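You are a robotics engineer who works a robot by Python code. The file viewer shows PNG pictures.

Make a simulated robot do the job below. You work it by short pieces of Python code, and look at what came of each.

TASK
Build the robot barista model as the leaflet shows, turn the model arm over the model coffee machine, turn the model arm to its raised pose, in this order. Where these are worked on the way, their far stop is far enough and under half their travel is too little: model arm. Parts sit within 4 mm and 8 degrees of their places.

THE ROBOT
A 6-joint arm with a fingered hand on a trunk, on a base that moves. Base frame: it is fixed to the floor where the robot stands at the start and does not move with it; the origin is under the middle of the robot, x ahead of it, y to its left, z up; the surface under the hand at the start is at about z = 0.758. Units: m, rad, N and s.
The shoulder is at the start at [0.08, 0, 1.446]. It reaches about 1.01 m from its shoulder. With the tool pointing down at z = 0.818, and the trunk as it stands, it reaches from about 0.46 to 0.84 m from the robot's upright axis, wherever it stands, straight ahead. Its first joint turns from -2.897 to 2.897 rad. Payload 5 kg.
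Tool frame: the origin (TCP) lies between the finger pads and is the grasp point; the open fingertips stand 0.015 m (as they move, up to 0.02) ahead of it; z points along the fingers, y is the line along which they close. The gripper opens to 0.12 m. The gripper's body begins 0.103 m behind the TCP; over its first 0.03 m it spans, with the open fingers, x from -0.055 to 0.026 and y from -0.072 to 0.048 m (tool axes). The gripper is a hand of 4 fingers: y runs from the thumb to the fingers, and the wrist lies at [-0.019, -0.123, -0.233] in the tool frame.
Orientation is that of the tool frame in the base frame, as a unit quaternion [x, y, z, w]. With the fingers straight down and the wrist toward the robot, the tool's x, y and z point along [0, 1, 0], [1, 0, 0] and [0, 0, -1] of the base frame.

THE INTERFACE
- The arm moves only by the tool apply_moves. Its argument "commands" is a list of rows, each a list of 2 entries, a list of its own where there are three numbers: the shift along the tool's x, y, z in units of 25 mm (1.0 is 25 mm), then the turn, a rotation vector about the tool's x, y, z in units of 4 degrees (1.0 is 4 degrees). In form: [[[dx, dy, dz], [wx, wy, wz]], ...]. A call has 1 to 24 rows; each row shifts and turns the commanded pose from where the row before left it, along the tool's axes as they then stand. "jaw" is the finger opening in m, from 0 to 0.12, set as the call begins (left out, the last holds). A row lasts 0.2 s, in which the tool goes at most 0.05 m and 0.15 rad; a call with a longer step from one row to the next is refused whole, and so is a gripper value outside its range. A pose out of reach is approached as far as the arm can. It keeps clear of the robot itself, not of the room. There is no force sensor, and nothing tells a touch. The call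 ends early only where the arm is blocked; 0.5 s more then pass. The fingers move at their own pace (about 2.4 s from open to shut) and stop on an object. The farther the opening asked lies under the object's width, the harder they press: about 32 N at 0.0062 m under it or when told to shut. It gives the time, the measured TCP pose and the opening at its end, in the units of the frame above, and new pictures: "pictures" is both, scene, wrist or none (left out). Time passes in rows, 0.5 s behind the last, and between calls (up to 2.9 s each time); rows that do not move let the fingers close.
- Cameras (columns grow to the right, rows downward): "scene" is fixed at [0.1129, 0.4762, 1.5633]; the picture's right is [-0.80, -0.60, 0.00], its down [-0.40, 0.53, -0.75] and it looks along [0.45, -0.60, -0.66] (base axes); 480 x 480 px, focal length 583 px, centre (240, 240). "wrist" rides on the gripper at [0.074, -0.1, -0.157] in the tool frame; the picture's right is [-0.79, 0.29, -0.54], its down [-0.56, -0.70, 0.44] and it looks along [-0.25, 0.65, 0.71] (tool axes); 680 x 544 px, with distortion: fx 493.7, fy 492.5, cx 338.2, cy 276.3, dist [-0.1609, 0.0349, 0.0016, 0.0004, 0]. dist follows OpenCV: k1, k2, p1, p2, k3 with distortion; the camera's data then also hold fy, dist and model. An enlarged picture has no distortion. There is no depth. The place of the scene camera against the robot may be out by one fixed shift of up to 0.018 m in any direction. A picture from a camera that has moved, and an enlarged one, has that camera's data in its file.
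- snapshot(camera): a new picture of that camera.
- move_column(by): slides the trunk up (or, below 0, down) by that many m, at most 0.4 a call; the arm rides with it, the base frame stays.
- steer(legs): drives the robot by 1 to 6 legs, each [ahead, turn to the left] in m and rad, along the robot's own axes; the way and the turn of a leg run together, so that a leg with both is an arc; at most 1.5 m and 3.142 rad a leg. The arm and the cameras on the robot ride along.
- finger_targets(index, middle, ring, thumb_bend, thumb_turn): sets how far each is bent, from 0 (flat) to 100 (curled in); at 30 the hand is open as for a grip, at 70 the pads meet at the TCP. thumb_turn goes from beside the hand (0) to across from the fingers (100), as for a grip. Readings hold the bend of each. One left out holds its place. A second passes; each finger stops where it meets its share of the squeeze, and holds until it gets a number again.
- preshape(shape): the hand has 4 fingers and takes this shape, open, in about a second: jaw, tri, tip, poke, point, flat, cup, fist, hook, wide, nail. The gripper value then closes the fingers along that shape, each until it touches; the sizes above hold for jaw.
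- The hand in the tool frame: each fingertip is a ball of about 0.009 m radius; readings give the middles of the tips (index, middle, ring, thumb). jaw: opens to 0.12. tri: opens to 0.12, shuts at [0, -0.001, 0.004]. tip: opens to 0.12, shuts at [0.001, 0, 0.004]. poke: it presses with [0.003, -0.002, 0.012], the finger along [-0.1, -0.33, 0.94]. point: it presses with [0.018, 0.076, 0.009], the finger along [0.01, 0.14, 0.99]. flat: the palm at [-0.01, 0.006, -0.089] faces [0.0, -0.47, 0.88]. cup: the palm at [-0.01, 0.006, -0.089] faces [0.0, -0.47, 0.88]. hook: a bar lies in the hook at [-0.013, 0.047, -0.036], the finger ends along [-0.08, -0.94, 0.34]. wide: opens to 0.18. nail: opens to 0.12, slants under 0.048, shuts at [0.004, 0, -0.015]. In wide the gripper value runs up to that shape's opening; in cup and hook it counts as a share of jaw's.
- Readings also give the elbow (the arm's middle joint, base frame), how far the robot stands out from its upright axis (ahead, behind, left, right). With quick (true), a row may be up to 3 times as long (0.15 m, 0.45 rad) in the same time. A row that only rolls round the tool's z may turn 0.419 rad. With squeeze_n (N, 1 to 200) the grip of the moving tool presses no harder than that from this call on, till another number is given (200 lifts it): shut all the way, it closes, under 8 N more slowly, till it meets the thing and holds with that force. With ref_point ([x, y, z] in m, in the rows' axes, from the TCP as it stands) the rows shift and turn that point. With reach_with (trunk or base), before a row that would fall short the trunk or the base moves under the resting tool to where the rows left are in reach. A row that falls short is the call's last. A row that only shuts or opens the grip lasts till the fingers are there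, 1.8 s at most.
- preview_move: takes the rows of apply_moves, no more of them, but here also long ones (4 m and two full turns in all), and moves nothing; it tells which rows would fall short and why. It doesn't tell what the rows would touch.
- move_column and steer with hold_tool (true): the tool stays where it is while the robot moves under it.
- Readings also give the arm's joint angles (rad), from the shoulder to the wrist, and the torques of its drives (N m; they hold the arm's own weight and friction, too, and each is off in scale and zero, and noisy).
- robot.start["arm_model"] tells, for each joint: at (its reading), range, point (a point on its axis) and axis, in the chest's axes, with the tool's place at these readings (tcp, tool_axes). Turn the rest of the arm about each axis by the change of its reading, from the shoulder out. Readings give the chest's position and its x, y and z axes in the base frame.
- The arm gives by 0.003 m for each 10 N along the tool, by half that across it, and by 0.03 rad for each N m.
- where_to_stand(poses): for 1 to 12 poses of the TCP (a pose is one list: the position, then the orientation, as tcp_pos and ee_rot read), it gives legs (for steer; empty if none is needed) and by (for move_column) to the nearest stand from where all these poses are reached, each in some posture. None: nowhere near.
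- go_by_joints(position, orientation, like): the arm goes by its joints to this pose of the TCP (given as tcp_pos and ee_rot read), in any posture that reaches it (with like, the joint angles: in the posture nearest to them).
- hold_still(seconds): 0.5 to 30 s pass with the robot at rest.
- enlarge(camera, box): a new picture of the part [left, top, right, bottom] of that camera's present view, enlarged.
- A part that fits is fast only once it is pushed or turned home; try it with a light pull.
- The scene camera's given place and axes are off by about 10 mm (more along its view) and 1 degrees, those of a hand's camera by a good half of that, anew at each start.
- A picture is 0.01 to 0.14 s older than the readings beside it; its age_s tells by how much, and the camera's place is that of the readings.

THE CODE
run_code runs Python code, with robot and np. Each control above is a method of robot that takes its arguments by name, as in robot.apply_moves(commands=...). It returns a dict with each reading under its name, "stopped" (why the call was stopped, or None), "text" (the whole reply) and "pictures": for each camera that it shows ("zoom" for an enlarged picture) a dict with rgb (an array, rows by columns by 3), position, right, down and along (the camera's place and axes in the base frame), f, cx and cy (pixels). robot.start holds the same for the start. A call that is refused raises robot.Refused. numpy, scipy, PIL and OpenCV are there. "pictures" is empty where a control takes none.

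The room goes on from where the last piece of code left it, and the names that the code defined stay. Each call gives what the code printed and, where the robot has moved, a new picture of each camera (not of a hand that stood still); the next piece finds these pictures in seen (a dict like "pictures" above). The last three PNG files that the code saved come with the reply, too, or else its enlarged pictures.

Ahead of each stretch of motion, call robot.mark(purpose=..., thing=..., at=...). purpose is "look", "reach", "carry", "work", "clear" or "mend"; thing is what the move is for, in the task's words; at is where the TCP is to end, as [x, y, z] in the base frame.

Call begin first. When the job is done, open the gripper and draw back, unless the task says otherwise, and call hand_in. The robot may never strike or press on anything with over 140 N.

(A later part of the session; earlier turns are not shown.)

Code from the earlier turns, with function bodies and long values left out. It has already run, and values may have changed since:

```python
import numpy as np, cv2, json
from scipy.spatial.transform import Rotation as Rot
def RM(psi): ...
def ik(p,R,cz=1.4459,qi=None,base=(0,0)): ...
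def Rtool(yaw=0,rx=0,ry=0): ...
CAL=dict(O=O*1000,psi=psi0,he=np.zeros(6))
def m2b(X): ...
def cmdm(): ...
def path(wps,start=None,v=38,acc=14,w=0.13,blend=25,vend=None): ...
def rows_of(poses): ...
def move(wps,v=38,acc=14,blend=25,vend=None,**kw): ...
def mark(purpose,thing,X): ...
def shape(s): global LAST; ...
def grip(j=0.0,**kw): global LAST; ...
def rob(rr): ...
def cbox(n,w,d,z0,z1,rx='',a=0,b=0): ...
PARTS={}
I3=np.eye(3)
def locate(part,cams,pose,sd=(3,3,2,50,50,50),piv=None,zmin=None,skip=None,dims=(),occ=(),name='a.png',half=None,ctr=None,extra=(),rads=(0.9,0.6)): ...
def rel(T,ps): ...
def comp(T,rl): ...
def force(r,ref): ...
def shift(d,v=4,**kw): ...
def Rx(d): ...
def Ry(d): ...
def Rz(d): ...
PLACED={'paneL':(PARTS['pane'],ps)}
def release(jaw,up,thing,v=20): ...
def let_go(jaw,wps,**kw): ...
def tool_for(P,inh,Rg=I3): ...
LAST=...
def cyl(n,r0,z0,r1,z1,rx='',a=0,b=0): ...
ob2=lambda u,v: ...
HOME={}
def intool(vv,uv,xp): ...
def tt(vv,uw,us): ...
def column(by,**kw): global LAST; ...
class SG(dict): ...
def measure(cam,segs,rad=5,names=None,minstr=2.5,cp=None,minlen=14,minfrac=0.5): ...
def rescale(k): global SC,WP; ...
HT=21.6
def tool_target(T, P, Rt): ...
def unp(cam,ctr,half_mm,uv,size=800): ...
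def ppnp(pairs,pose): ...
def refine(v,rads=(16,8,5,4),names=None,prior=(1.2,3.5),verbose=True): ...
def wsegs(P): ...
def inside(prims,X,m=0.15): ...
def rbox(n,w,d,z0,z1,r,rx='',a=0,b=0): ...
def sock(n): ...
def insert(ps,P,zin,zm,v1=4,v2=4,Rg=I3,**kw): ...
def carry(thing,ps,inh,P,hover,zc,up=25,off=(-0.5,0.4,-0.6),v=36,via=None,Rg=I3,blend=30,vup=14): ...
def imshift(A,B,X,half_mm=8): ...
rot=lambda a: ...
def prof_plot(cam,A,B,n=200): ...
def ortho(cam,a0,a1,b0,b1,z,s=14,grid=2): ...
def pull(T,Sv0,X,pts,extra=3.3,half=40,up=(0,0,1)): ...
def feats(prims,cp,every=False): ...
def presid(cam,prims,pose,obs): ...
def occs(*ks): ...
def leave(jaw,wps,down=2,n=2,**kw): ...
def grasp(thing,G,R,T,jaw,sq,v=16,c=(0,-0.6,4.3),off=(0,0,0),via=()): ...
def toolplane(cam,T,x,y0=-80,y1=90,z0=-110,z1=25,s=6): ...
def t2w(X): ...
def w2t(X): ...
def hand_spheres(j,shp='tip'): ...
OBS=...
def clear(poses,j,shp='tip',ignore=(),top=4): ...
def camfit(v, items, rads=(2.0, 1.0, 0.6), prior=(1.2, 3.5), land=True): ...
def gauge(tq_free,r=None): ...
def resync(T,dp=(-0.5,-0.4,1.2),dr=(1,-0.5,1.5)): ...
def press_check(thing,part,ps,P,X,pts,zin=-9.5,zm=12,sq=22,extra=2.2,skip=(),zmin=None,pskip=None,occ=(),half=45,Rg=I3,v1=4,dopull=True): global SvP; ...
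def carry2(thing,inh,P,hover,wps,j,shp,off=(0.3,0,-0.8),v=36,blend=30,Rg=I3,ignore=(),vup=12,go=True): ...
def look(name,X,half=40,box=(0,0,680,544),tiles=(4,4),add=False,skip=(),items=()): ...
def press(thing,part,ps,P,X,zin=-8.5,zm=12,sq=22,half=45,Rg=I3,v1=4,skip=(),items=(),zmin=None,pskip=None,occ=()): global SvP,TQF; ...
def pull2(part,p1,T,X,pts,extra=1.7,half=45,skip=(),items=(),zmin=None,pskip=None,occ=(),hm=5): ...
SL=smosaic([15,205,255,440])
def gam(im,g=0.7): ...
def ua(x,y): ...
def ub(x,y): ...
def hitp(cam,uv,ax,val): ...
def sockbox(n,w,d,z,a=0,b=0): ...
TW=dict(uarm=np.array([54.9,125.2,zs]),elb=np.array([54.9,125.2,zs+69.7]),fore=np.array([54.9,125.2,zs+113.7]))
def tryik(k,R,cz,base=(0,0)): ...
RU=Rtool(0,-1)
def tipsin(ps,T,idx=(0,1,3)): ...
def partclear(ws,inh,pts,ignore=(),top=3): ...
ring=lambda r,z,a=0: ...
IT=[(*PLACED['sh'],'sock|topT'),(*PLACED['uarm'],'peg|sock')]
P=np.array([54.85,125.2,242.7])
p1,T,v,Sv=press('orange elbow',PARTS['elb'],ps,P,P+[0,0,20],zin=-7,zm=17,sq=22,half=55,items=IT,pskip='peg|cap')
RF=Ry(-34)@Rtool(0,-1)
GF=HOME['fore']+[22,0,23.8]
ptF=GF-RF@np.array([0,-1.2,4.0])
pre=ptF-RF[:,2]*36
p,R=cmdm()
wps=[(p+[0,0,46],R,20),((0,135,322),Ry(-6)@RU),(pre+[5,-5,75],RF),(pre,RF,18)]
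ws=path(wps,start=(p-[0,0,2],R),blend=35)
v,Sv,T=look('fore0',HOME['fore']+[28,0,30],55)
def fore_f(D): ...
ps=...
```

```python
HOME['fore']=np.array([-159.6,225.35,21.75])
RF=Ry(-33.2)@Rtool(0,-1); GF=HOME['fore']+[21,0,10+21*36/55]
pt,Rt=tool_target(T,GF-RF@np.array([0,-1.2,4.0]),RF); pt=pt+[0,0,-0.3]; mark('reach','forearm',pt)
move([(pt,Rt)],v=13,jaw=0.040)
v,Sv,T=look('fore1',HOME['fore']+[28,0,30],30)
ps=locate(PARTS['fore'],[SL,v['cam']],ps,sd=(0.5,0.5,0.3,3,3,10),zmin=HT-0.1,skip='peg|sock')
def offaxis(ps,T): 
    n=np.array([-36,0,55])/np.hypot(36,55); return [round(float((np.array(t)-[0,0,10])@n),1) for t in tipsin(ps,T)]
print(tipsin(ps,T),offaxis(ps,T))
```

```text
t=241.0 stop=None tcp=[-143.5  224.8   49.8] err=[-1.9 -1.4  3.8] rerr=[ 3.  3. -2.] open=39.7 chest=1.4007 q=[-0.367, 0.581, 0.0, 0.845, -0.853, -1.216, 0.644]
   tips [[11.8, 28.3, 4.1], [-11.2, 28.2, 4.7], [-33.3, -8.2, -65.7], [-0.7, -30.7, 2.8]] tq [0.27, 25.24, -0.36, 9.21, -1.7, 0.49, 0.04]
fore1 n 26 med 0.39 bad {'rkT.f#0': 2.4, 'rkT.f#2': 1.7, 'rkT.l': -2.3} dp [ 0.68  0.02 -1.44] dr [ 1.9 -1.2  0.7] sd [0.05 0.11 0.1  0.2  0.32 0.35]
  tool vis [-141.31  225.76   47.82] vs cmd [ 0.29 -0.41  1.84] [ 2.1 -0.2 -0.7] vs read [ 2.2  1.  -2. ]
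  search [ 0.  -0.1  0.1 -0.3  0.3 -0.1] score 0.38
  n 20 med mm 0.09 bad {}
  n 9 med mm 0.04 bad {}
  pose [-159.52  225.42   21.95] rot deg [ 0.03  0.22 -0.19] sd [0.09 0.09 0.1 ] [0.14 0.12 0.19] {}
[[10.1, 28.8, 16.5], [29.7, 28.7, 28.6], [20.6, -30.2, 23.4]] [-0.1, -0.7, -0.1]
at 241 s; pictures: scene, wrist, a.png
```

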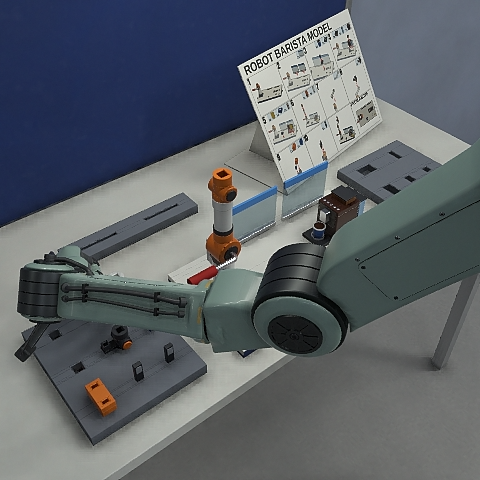

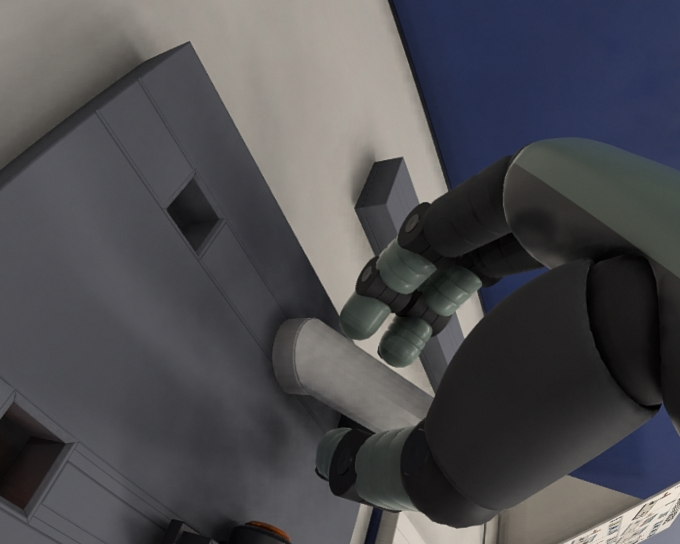

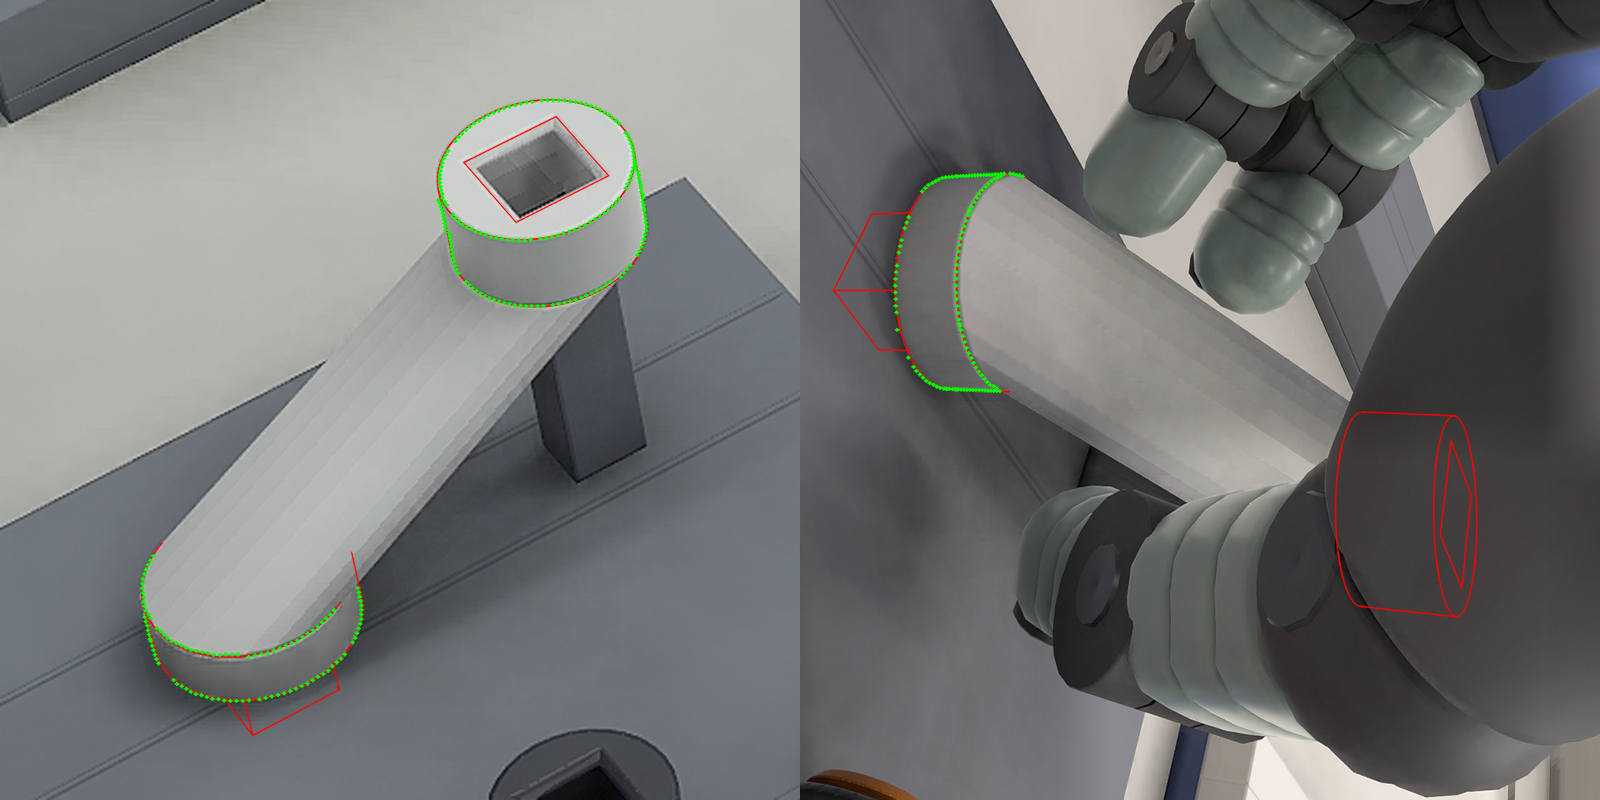

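```python
r=grip(0.0,squeeze_n=15)
v,Sv,T=look('fore2',HOME['fore']+[28,0,30],10)
ps=locate(PARTS['fore'],[v['cam']],ps,sd=(0.3,0.3,0.5,30,10,20),zmin=HT-0.1,skip='peg|sock|top',name='b.png')
INH=rel(T,ps); print(tipsin(ps,T),offaxis(ps,T)); v0=v
```

```text
t=242.5 stop=None tcp=[-144.   225.1   50.1] err=[-2.4 -1.1  4.1] rerr=[ 3.  3. -2.] open=23.5 chest=1.4007 q=[-0.367, 0.581, 0.0, 0.846, -0.853, -1.216, 0.644]
   tips [[11.1, 20.7, 4.6], [-12.0, 19.7, 5.6], [-32.3, -8.1, -72.5], [-0.1, -22.6, 2.2]] tq [0.36, 25.02, -0.32, 8.71, -1.62, 0.13, 0.1]
fore2 n 24 med 0.22 bad {'rkT.l': -2.3} dp [ 0.66 -0.05 -1.76] dr [ 2.1 -0.7  0.6] sd [0.05 0.11 0.1  0.18 0.32 0.34]
  tool vis [-141.87  226.02   47.85] vs cmd [-0.27 -0.15  1.88] [ 2.6  0.4 -0.7] vs read [ 2.1  0.9 -2.2]
  search [  0.    0.    0.   -1.9   6.5 -19.3] score 0.55
  n 9 med mm 0.04 bad {}
  pose [-159.43  225.51   21.89] rot deg [ 0.02  0.29 -1.29] sd [0.19 0.15 0.22] [0.42 0.4  1.15] {}
[[10.0, 21.6, 16.5], [29.9, 21.0, 28.3], [19.4, -21.6, 23.9]] [-0.0, -1.1, 1.0]
at 242 s; pictures: scene, wrist, b.png
```

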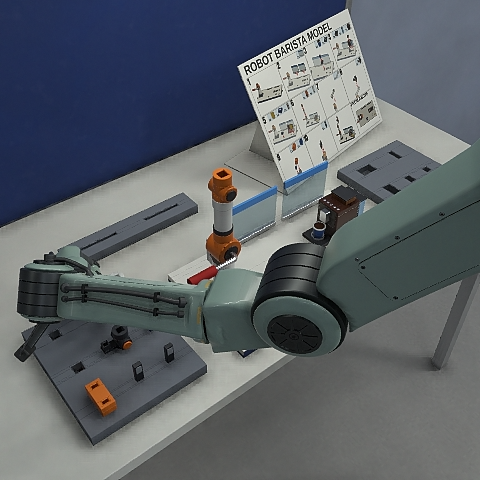

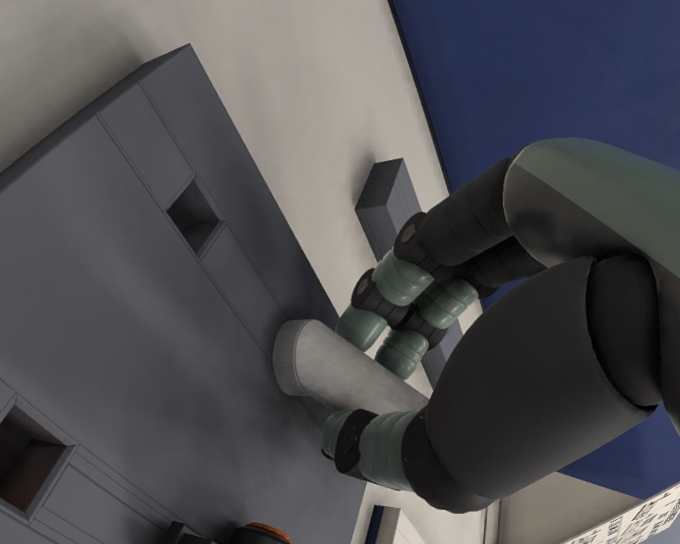

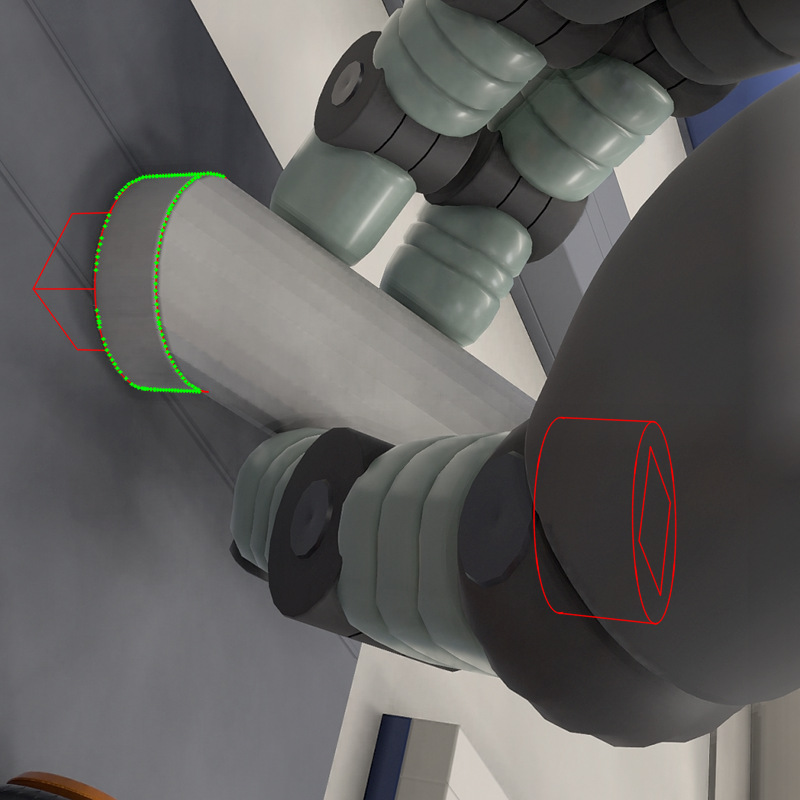

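```python
P=PLACED['elb'][1][0]+[0,0,44.0]; TW['fore']=P
del OBS['foreT1'],OBS['foreT2']; OBS['post']=(-110,-97,219,231,21,68)
p,R=cmdm(); mark('carry','forearm',tool_for(P,INH)[0])
r=move([(p+[0,0,24],R)],v=12,vend=8)
v,Sv,T=look('fore3',HOME['fore']+[28,0,50],10)
ps=locate(PARTS['fore'],[v['cam']],comp(T,INH),sd=(0.5,0.5,0.5,50,30,30),piv=(21,0,24),skip='sock|top',name='b.png',dims=('pw','ph'))
I2=rel(T,ps); dr=np.degrees(Rot.from_matrix(INH[1].T@I2[1]).as_rotvec()); print(dr,tipsin(ps,T),offaxis(ps,T))
p,R=cmdm(); wps=[((-125,205,230),0.3),((-20,140,352),1),((70,127,352),1)]
FPTS=ring(15,0)+ring(10,-15)+ring(14,46,55)+ring(14,60,55)+ring(14,28,27)
ws=carry2('forearm',I2,P,21,wps,25,'tri',go=False,blend=45,off=(0.3,0,-2)); partclear(ws[1:],I2,FPTS)
if np.abs(dr).max()<5 and LAST['opening']>0.02:
    INH=I2; r=carry2('forearm',INH,P,21,wps,25,'tri',blend=45,off=(0.3,0,-2)); ref=LAST
    IT=[(*PLACED['sh'],'sock|topT'),(*PLACED['uarm'],'peg|sock|topT'),(*PLACED['elb'],'peg|cap|sock')]
    v,Sv,T=look('fore4',P+[15,0,20],60,items=IT)
    ps=locate(PARTS['fore'],[Sv,v['cam']],comp(T,INH),sd=(1,1,1,40,40,40),piv=(21,0,24),extra=[PLACED['elb']],ctr=np.array([20,0,15]),half=60,skip=[None,'top|sock'])
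    print(rel(T,ps)[0],INH[0],tipsin(ps,T),offaxis(ps,T))
```

```text
t=243.4 stop=None tcp=[-142.6  225.5   72.2] err=[-1.  -0.6  2.2] rerr=[ 3.  5. -2.] open=23.5 chest=1.4007 q=[-0.365, 0.56, 0.0, 0.953, -0.831, -1.271, 0.576]
   tips [[11.1, 20.7, 4.6], [-12.0, 19.7, 5.6], [-33.7, -5.2, -78.3], [-0.1, -22.6, 2.2]] tq [0.54, 25.22, -0.61, 9.63, -1.73, 0.38, 0.0]
fore3 n 23 med 0.29 bad {'rkT.f#0': 2.1, 'rkT.f#2': 1.6} dp [ 0.24  0.26 -3.39] dr [ 0.1 -0.8 -0.3] sd [0.08 0.12 0.13 0.2  0.43 0.4 ]
  tool vis [-141.34  225.95   70.02] vs cmd [ 0.26 -0.23  0.04] [ 2.9  2.  -0. ] vs read [ 1.3  0.4 -2.1]
  search [ 0.3 -0.3  0.1 16.8 -6.1 -6.1] score 0.49
  n 14 med mm 0.01 bad {}
  pose [-158.94  225.29   44.14] rot deg [ 0.6   0.92 -1.37] sd [0.26 0.24 0.31] [0.36 0.45 0.46] {'pw': (14.0, 0.1), 'ph': (13.6, 0.24)}
[ 0.5485  0.5406 -0.1116] [[9.8, 21.9, 16.3], [29.6, 21.5, 28.3], [19.2, -21.2, 24.2]] [-0.1, -0.9, 1.4]
  clearance [('elb', (25.8, 'index', 13)), ('post', (62.7, 'index', 0)), ('uarm', (70.1, 'index', 13)), ('wristT', (80.8, 'thumb', 0))] rows 14
  part clearance [('elb', (3.7, 14)), ('post', (33.4, 0)), ('trayL', (45.8, 0))]
  clearance [('elb', (25.8, 'index', 13)), ('post', (62.7, 'index', 0)), ('uarm', (70.1, 'index', 13)), ('wristT', (80.8, 'thumb', 0))] rows 14
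t=247.1 stop=None tcp=[ 71.5 125.6 333.3] err=[-0.9 -1.   1.2] rerr=[ 7. -3.  2.] open=23.5 chest=1.4007 q=[-0.073, 0.321, 0.0, 2.19, -0.674, -1.834, -0.323]
   tips [[10.4, 20.6, 5.3], [-12.0, 19.7, 5.6], [-33.7, -5.2, -78.3], [-0.1, -22.6, 2.2]] tq [0.0, 17.2, 0.03, 7.02, -0.99, 1.64, 0.13]
  camfit dp [ 1.31  1.1  -0.92] dr [ 0.3 -0.3  0.8] tool [ 71.81 125.02 333.36] vs cmd [-0.56 -1.57  1.31] [(8, np.float64(0.08)), (18, np.float64(0.12)), (12, np.float64(0.06))] 35 0.2
  tool vis [ 71.81 125.02 333.36] vs cmd [-0.56 -1.57  1.31] [ 2.5 -5.8  1.6] vs read [ 0.3 -0.5  0.1]
  search [ -0.2  -0.3   0.1  -3.1  -4.1 -17. ] score 0.4
  n 15 med mm 0.09 bad {'baseB.5': 0.5}
  n 14 med mm 0.04 bad {}
  pose [ 54.75 123.7  307.15] rot deg [ 0.12 -0.41  1.68] sd [0.18 0.23 0.19] [0.18 0.19 0.45] {}
[28.8433 -0.9941 12.1162] [28.8269 -0.9788 12.1853] [[11.4, 21.5, 16.1], [30.3, 20.6, 28.2], [18.7, -21.7, 24.1]] [-1.1, -1.4, 1.6]
at 247 s; pictures: scene, wrist, b.png, a.png
```

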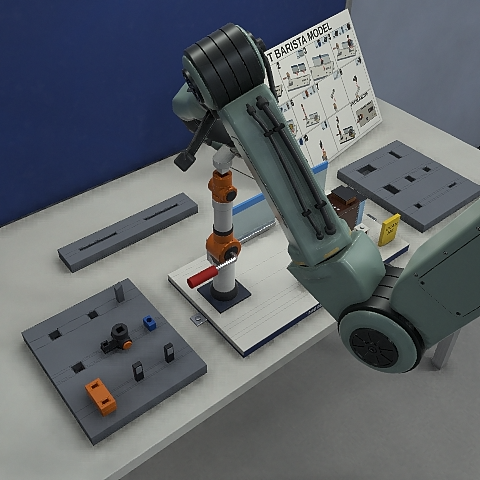

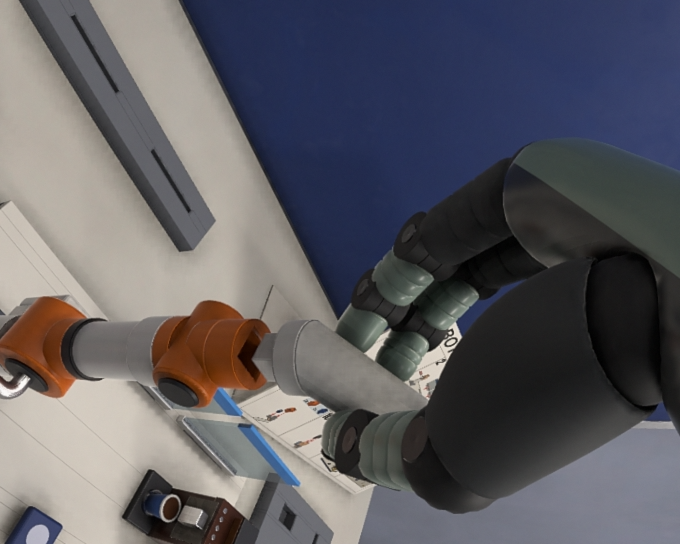

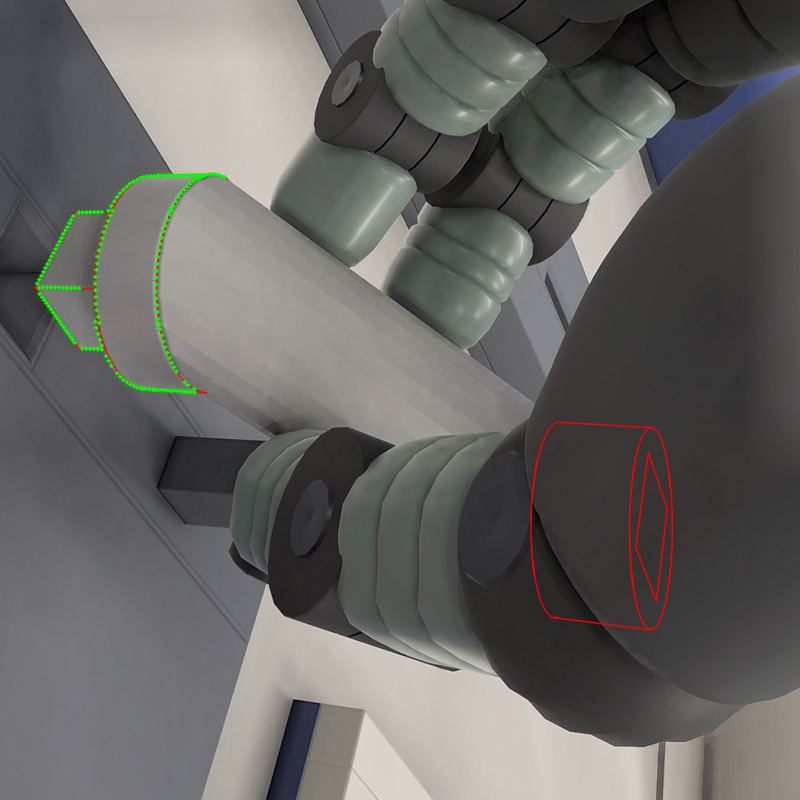

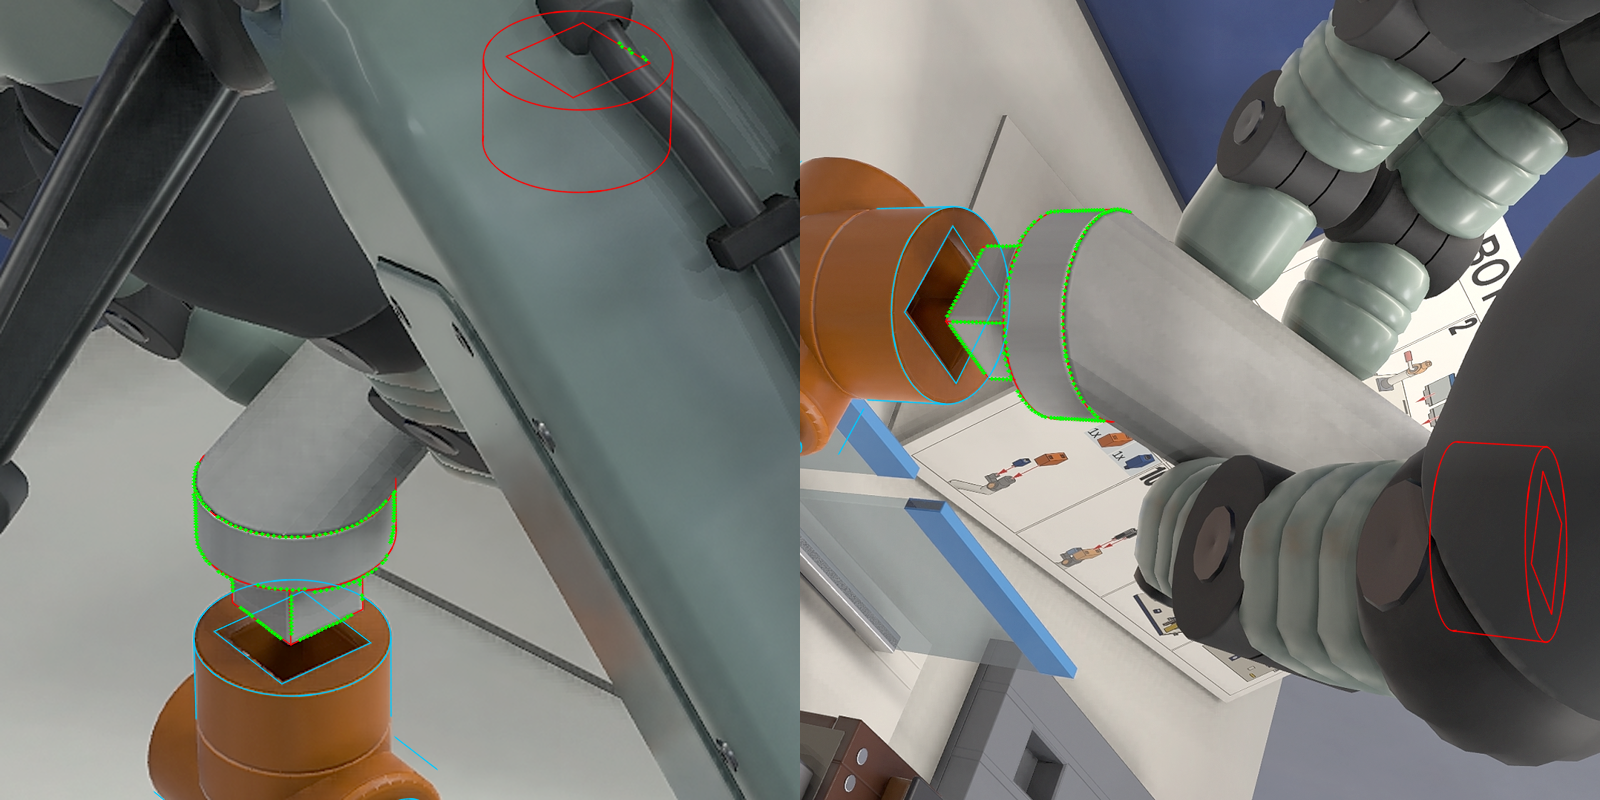

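```python
P=np.array([54.95,125.25,286.9]); TW['fore']=P
p1,T,v,Sv=press('forearm',PARTS['fore'],ps,P,P+[0,0,10],zin=-6.5,zm=15.5,sq=22,half=45,items=IT,pskip='peg|top|sock')
p1w=locate(PARTS['fore'],[Sv,v['cam']],(P,I3),sd=(0.7,0.7,2,20,20,10),skip='peg|top|sock',ctr=np.array([8,0,0]),half=40,extra=[PLACED['elb']])
print(tipsin(p1w,T),offaxis(p1w,T))
```

```text
t=248.8 stop=None tcp=[ 72.5 125.6 313.4] err=[-0.3 -2.1  8.2] rerr=[11.  0.  4.] open=24.0 chest=1.3991 q=[-0.072, 0.291, 0.0, 2.154, -0.672, -1.791, -0.26]
   tips [[11.2, 19.6, 3.8], [-12.1, 19.8, 3.8], [-33.7, -5.2, -78.3], [-1.0, -21.3, 2.5]] tq [-0.72, 11.24, -0.55, 3.62, 0.19, -0.13, 0.16]
  press N -10.2 [ 1.   1.6 10.5]
  camfit dp [ 0.09  1.21 -0.88] dr [-0.6 -2.7  0.5] tool [ 72.11 126.78 312.03] vs cmd [-0.71 -0.89  6.86] [(8, np.float64(0.05)), (19, np.float64(0.14)), (11, np.float64(0.1))] 35 0.19
  tool vis [ 72.11 126.78 312.03] vs cmd [-0.71 -0.89  6.86] [ 7.9 -3.4  5.2] vs read [-0.4  1.2 -1.3]
  search [ 0.  -0.1  0.7 -7.1  6.2 -8.9] score 0.63
  n 9 med mm 0.09 bad {}
  pose [ 54.96 125.2  287.47] rot deg [-0.81  1.   -0.51] sd [0.19 0.25 0.3 ] [0.64 0.6  1.15] {}
  search [  0.3   0.3   0.1 -10.   11.4  -7.8] score 0.6
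  n 9 med mm 0.09 bad {}
  n 9 med mm 0.03 bad {}
  pose [ 55.1  125.39 287.08] rot deg [-0.87  1.37 -0.45] sd [0.18 0.16 0.21] [0.39 0.43 0.57] {}
[[9.0, 20.9, 16.4], [28.1, 21.0, 29.8], [19.0, -20.1, 23.3]] [0.4, 1.2, 0.7]
at 249 s; pictures: scene, wrist, a.png
```

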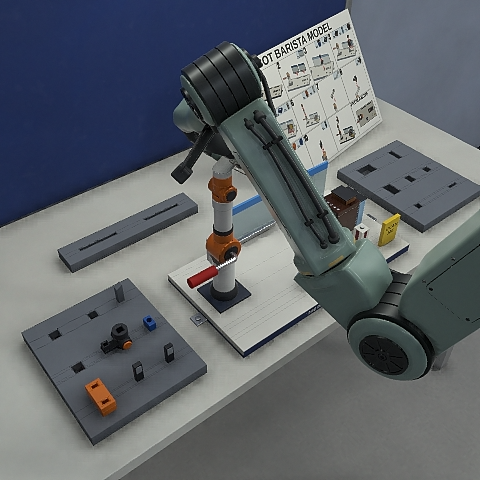

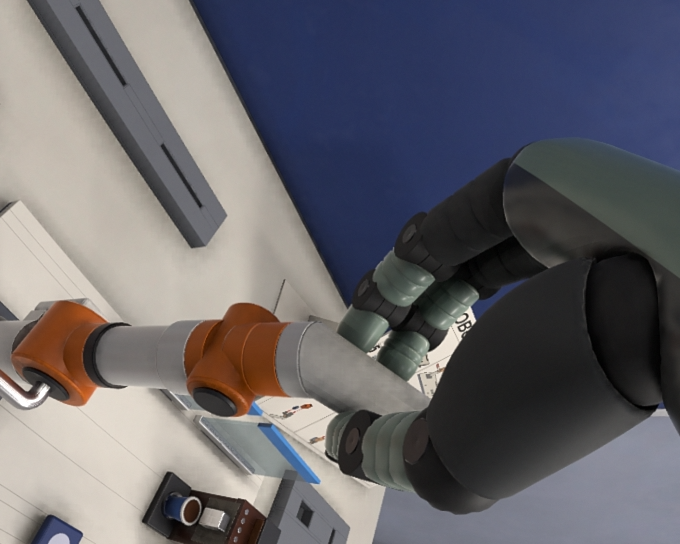

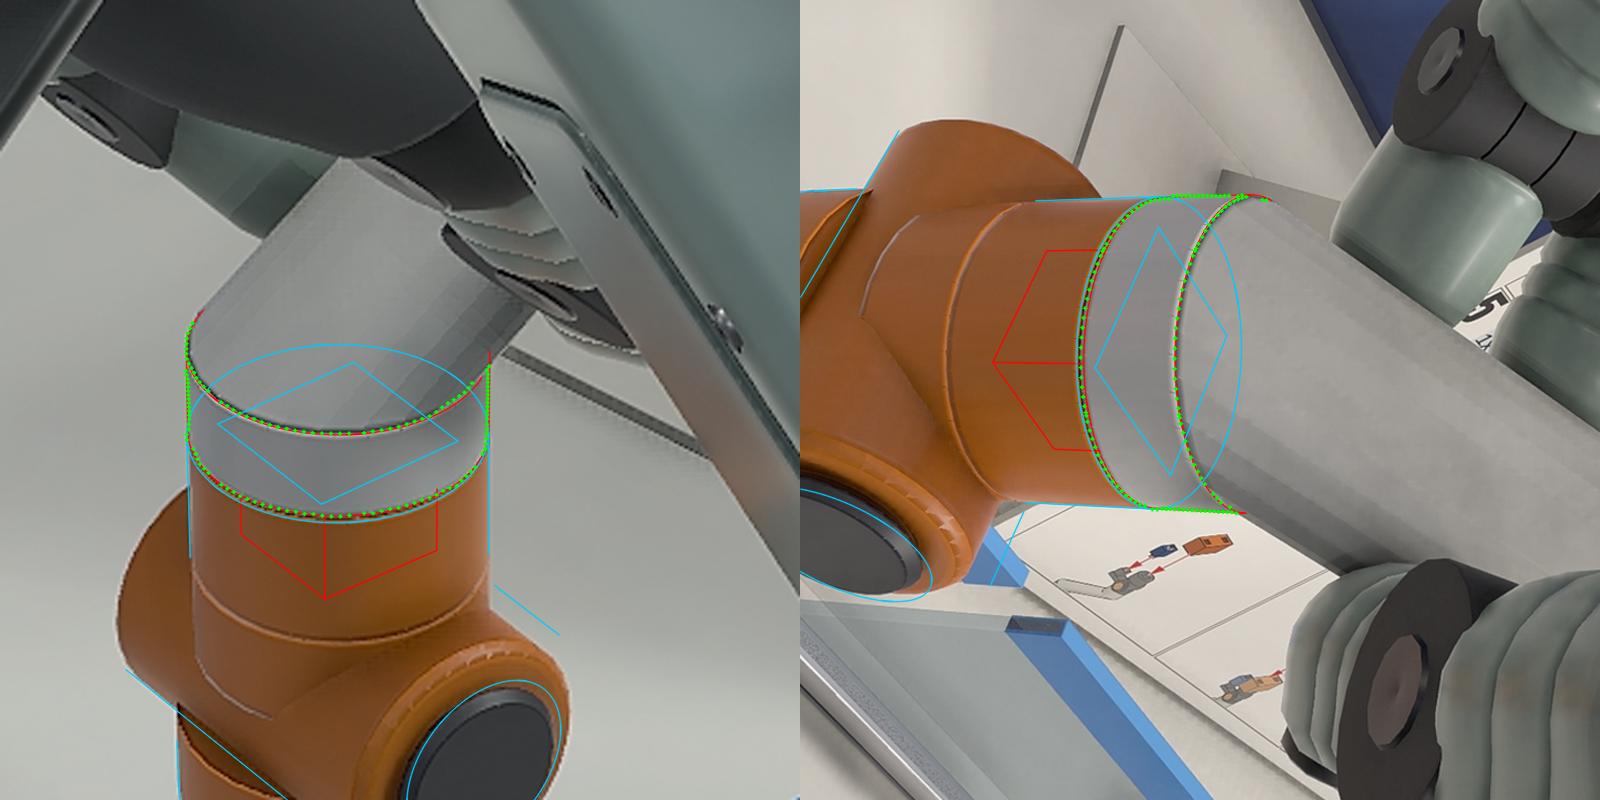

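```python
r=shift([0,0,-2.2],v=3); print(gauge(TQF),force(r,ref).round(1))
v,SvP,T=look('pressed',P+[0,0,10],45,items=IT)
p2,T,v,Sv=pull2(PARTS['fore'],p1,T,P+[0,0,10],[P+(-12,-9,5),P+(-12,-9,-30),P+(-14,-8,-66)],extra=1.3,half=45,items=IT,pskip='peg|top|sock')
p2w=locate(PARTS['fore'],[Sv,v['cam']],(P,I3),sd=(0.7,0.7,2,20,20,10),skip='peg|top|sock',ctr=np.array([8,0,0]),half=40)
```

```text
t=249.3 stop=None tcp=[ 72.4 125.5 313.1] err=[-0.4 -2.2 10.1] rerr=[11.  0.  2.] open=24.3 chest=1.399 q=[-0.073, 0.29, 0.0, 2.152, -0.674, -1.789, -0.257]
   tips [[11.2, 19.6, 3.8], [-12.1, 19.8, 3.8], [-33.7, -5.2, -78.3], [-1.0, -21.3, 2.5]] tq [-1.12, 10.3, -0.24, 2.51, 0.75, -0.58, 0.32]
-13.5 [ 2.3  1.7 13.6]
  camfit dp [-0.14  0.12 -1.11] dr [-1.3 -1.9 -0.2] tool [ 71.97 126.71 311.89] vs cmd [-0.85 -0.97  8.92] [(8, np.float64(0.06)), (19, np.float64(0.12)), (10, np.float64(0.09))] 35 0.22
  tool vis [ 71.97 126.71 311.89] vs cmd [-0.85 -0.97  8.92] [10.1 -3.9  4.5] vs read [-0.5  1.2 -1.2]
t=250.1 stop=None tcp=[ 72.2 126.1 313.3] err=[-0.7 -1.5 -0.2] rerr=[2. 1. 7.] open=24.0 chest=1.399 q=[-0.07, 0.297, 0.0, 2.157, -0.67, -1.805, -0.271]
   tips [[11.2, 19.6, 3.8], [-11.9, 18.6, 4.1], [-33.7, -5.2, -78.3], [0.2, -22.3, 3.6]] tq [0.86, 18.67, -0.68, 8.58, -1.02, 1.68, 0.08]
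  pull N 4.1 [ 1.5  2.  -3.6]
  camfit dp [-0.6  -0.22 -1.26] dr [ 1.5  0.4 -1.5] tool [ 72.12 126.64 313.33] vs cmd [-0.7  -1.03 -0.14] [(8, np.float64(0.06)), (19, np.float64(0.07)), (10, np.float64(0.06))] 34 0.19
  tool vis [ 72.12 126.64 313.33] vs cmd [-0.7  -1.03 -0.14] [ 0.7 -2.9  7.1] vs read [-0.1  0.5  0.1]
  image shift [([-1.14, 0.05], 0.969), ([-0.18, 0.05], 0.966), ([0.1, 0.01], 0.994)]
  search [ 0.1 -0.  -0.3 -1.7 -9.7 -3. ] score 0.62
  n 9 med mm 0.07 bad {}
  pose [ 54.95 125.27 287.19] rot deg [-0.98  0.75 -0.69] sd [0.19 0.25 0.3 ] [0.63 0.6  1.15] {}
  search [  0.3   0.2  -0.  -17.4   4.5  -3.2] score 0.59
  n 9 med mm 0.03 bad {}
  n 9 med mm 0.05 bad {}
  pose [ 54.95 125.25 287.16] rot deg [-0.9   0.96 -0.18] sd [0.19 0.16 0.21] [0.39 0.42 0.57] {}
at 250 s; pictures: scene, wrist, b.png, a.png
```

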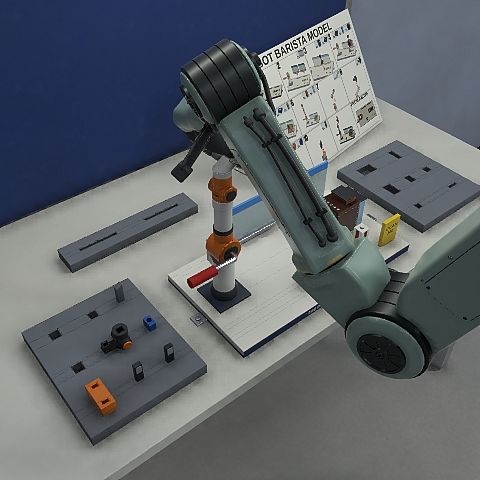

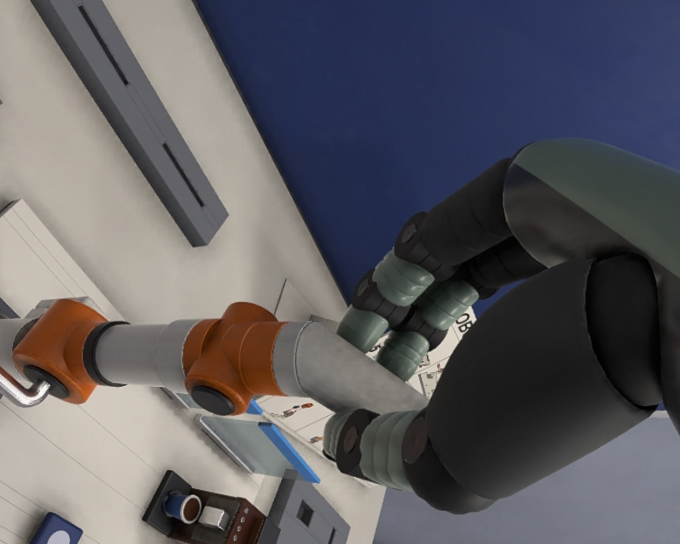

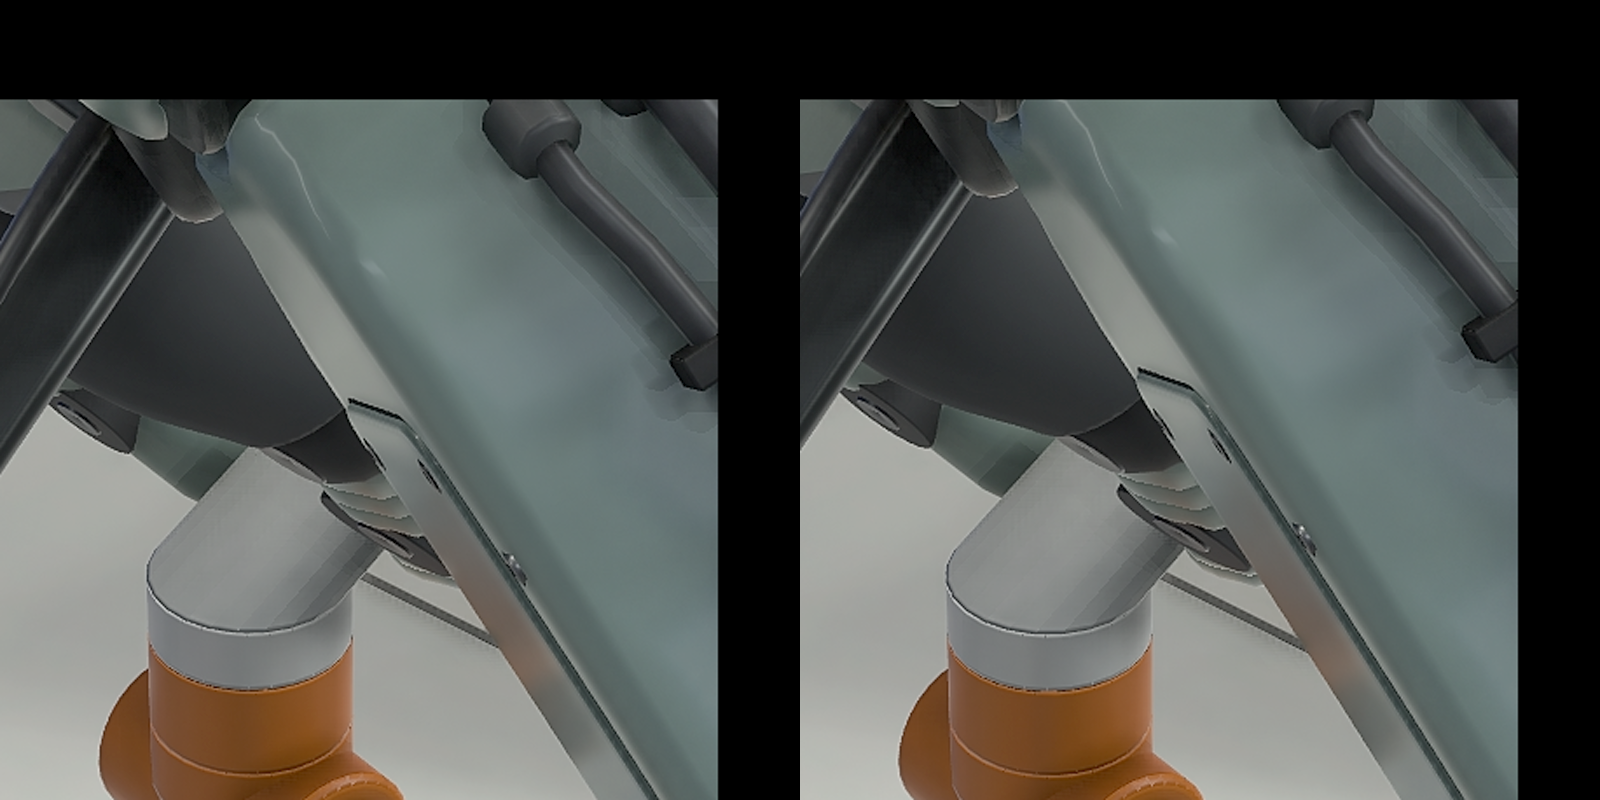

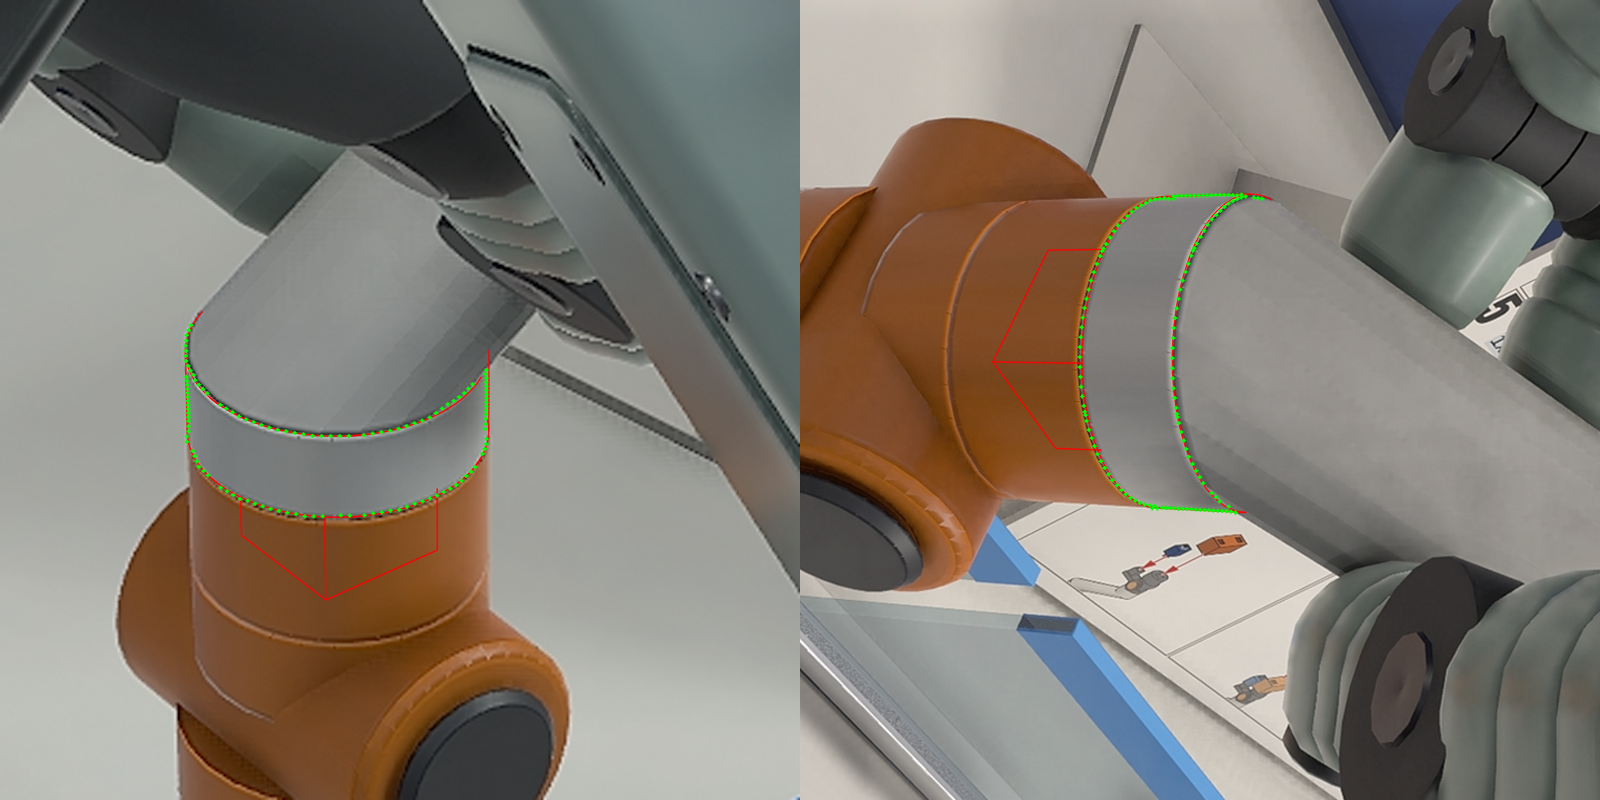

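```python
PLACED['fore']=(PARTS['fore'],(np.array([54.95,125.25,287.1]),I3)); OBS['fore1']=(40,85,110,140.5,287,318); OBS['fore2']=(70,124,111,139.5,310,347)
p,R=cmdm(); RW=Ry(-4)@Rtool(0,-1); pre=HOME['wrist']+[0,1,16+50]
pb=p-R[:,2]*42
wps=[(pb,R,20),(pb+[-70,0,5],R),((-135,141,170),RW),(pre,RW,18)]
ws=path(wps,start=(p-[0,0,1.5],R),blend=30); clear(ws[2:],46,'tri',top=6); clear([(pre,RW)],110,'tri'); clear([(pre,RW)],110,'tip')
mark('clear','forearm',pb); mark('reach','black wrist',pre-[0,0,50])
leave(0.046,wps,down=1.5,n=1,blend=30)
column(0.15,hold_tool=True); shape('tip')
v,Sv,T=look('wr0',HOME['wrist']+[0,0,20],45)
ps=locate(PARTS['wrist'],[SL,v['cam']],(HOME['wrist'],I3),sd=(0.5,0.5,0.3,3,3,10),zmin=HT-0.1,skip='peg',dims=('Lc','zr','R','rc','ba','bh'),rads=(1.5,0.9,0.6))
```

```text
clearance [('wristT', (20.2, 'index', 13)), ('fore1', (21.8, 'index', 0)), ('fore2', (22.1, 'middle', 0)), ('fin1T', (41.5, 'thumb', 13)), ('elb', (45.2, 'index', 0)), ('post', (47.5, 'middle', 13))] rows 14
  clearance [('fin1T', (18.6, 'thumb', 0)), ('post', (27.0, 'middle', 0)), ('fin2T', (35.3, 'thumb', 0)), ('wristT', (41.9, 'thumb', 0))] rows 1
  clearance [('fin1T', (18.6, 'thumb', 0)), ('fin2T', (35.3, 'thumb', 0)), ('post', (37.2, 'index', 0)), ('wristT', (41.9, 'thumb', 0))] rows 1
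t=254.0 stop=None tcp=[-149.1  140.    91.3] err=[ 0.7 -1.3  3.7] rerr=[ 3. -2.  4.] open=46.3 chest=1.3993 q=[-0.286, 0.202, 0.0, 1.644, -0.389, -1.297, 0.511]
   tips [[11.1, 32.1, 4.1], [-11.8, 32.1, 5.6], [-32.3, -8.5, -65.0], [0.6, -33.2, 2.3]] tq [0.24, 17.44, -0.7, 10.22, -0.82, 1.32, -0.02]
t=256.6 stop=None tcp=[-149.6  140.3   91.3] err=[ 0.2 -1.   3.7] rerr=[ 7. -3.  3.] open=46.3 chest=1.5507 q=[-0.286, 0.23, 0.0, 1.155, -0.494, -0.878, 0.733]
   tips [[11.1, 32.1, 4.1], [-11.8, 32.1, 5.6], [-32.3, -8.5, -65.0], [0.6, -33.2, 2.3]] tq [-0.29, 17.52, -0.43, 9.73, -0.99, 1.04, 0.13]
t=257.5 stop=None tcp=[-149.6  140.2   91.6] err=[ 0.2 -1.1  4. ] rerr=[ 7. -3.  3.] open=115.4 chest=1.5503 q=[-0.286, 0.23, 0.0, 1.159, -0.494, -0.88, 0.731]
   tips [[2.6, 67.5, 2.5], [-11.4, -5.2, -50.2], [-32.3, -8.5, -65.0], [0.0, -68.9, 3.0]] tq [0.42, 17.55, -0.64, 9.03, -0.89, 1.11, 0.04]
wr0 n 20 med 0.11 bad {'rkT.l': -2.3, 'cbT.b': 2.8} dp [-0.08  0.46 -1.58] dr [ 1.2  0.5 -0.5] sd [0.17 0.12 0.16 0.24 0.5  0.39]
  tool vis [-149.03  141.4    90.51] vs cmd [0.81 0.09 2.91] [ 5.1 -3.4  3.8] vs read [ 0.6  1.2 -1.1]
  search [ 0.1  0.1 -0.1 -1.1  0.1 -7.3] score 0.39
  n 32 med mm 0.11 bad {}
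  n 32 med mm 0.1 bad {'topT.3': 0.4, 'topT.4': 0.4, 'capB.3': 0.5, 'capB.4': 0.5, 'sockT.l': 0.5, 'brkV.fl': -0.4, 'brkV.fr': -0.4}
  pose [-149.64  140.61   21.29] rot deg [-0.17  0.1  -0.19] sd [0.08 0.11 0.14] [0.13 0.14 0.14] {'Lc': (19.42, 0.09), 'zr': (11.07, 0.15), 'R': (10.96, 0.05), 'rc': (8.15, 0.07), 'ba': (-29.02, 0.07), 'bh': (19.8, 0.13)}
at 258 s; pictures: scene, wrist, a.png
```

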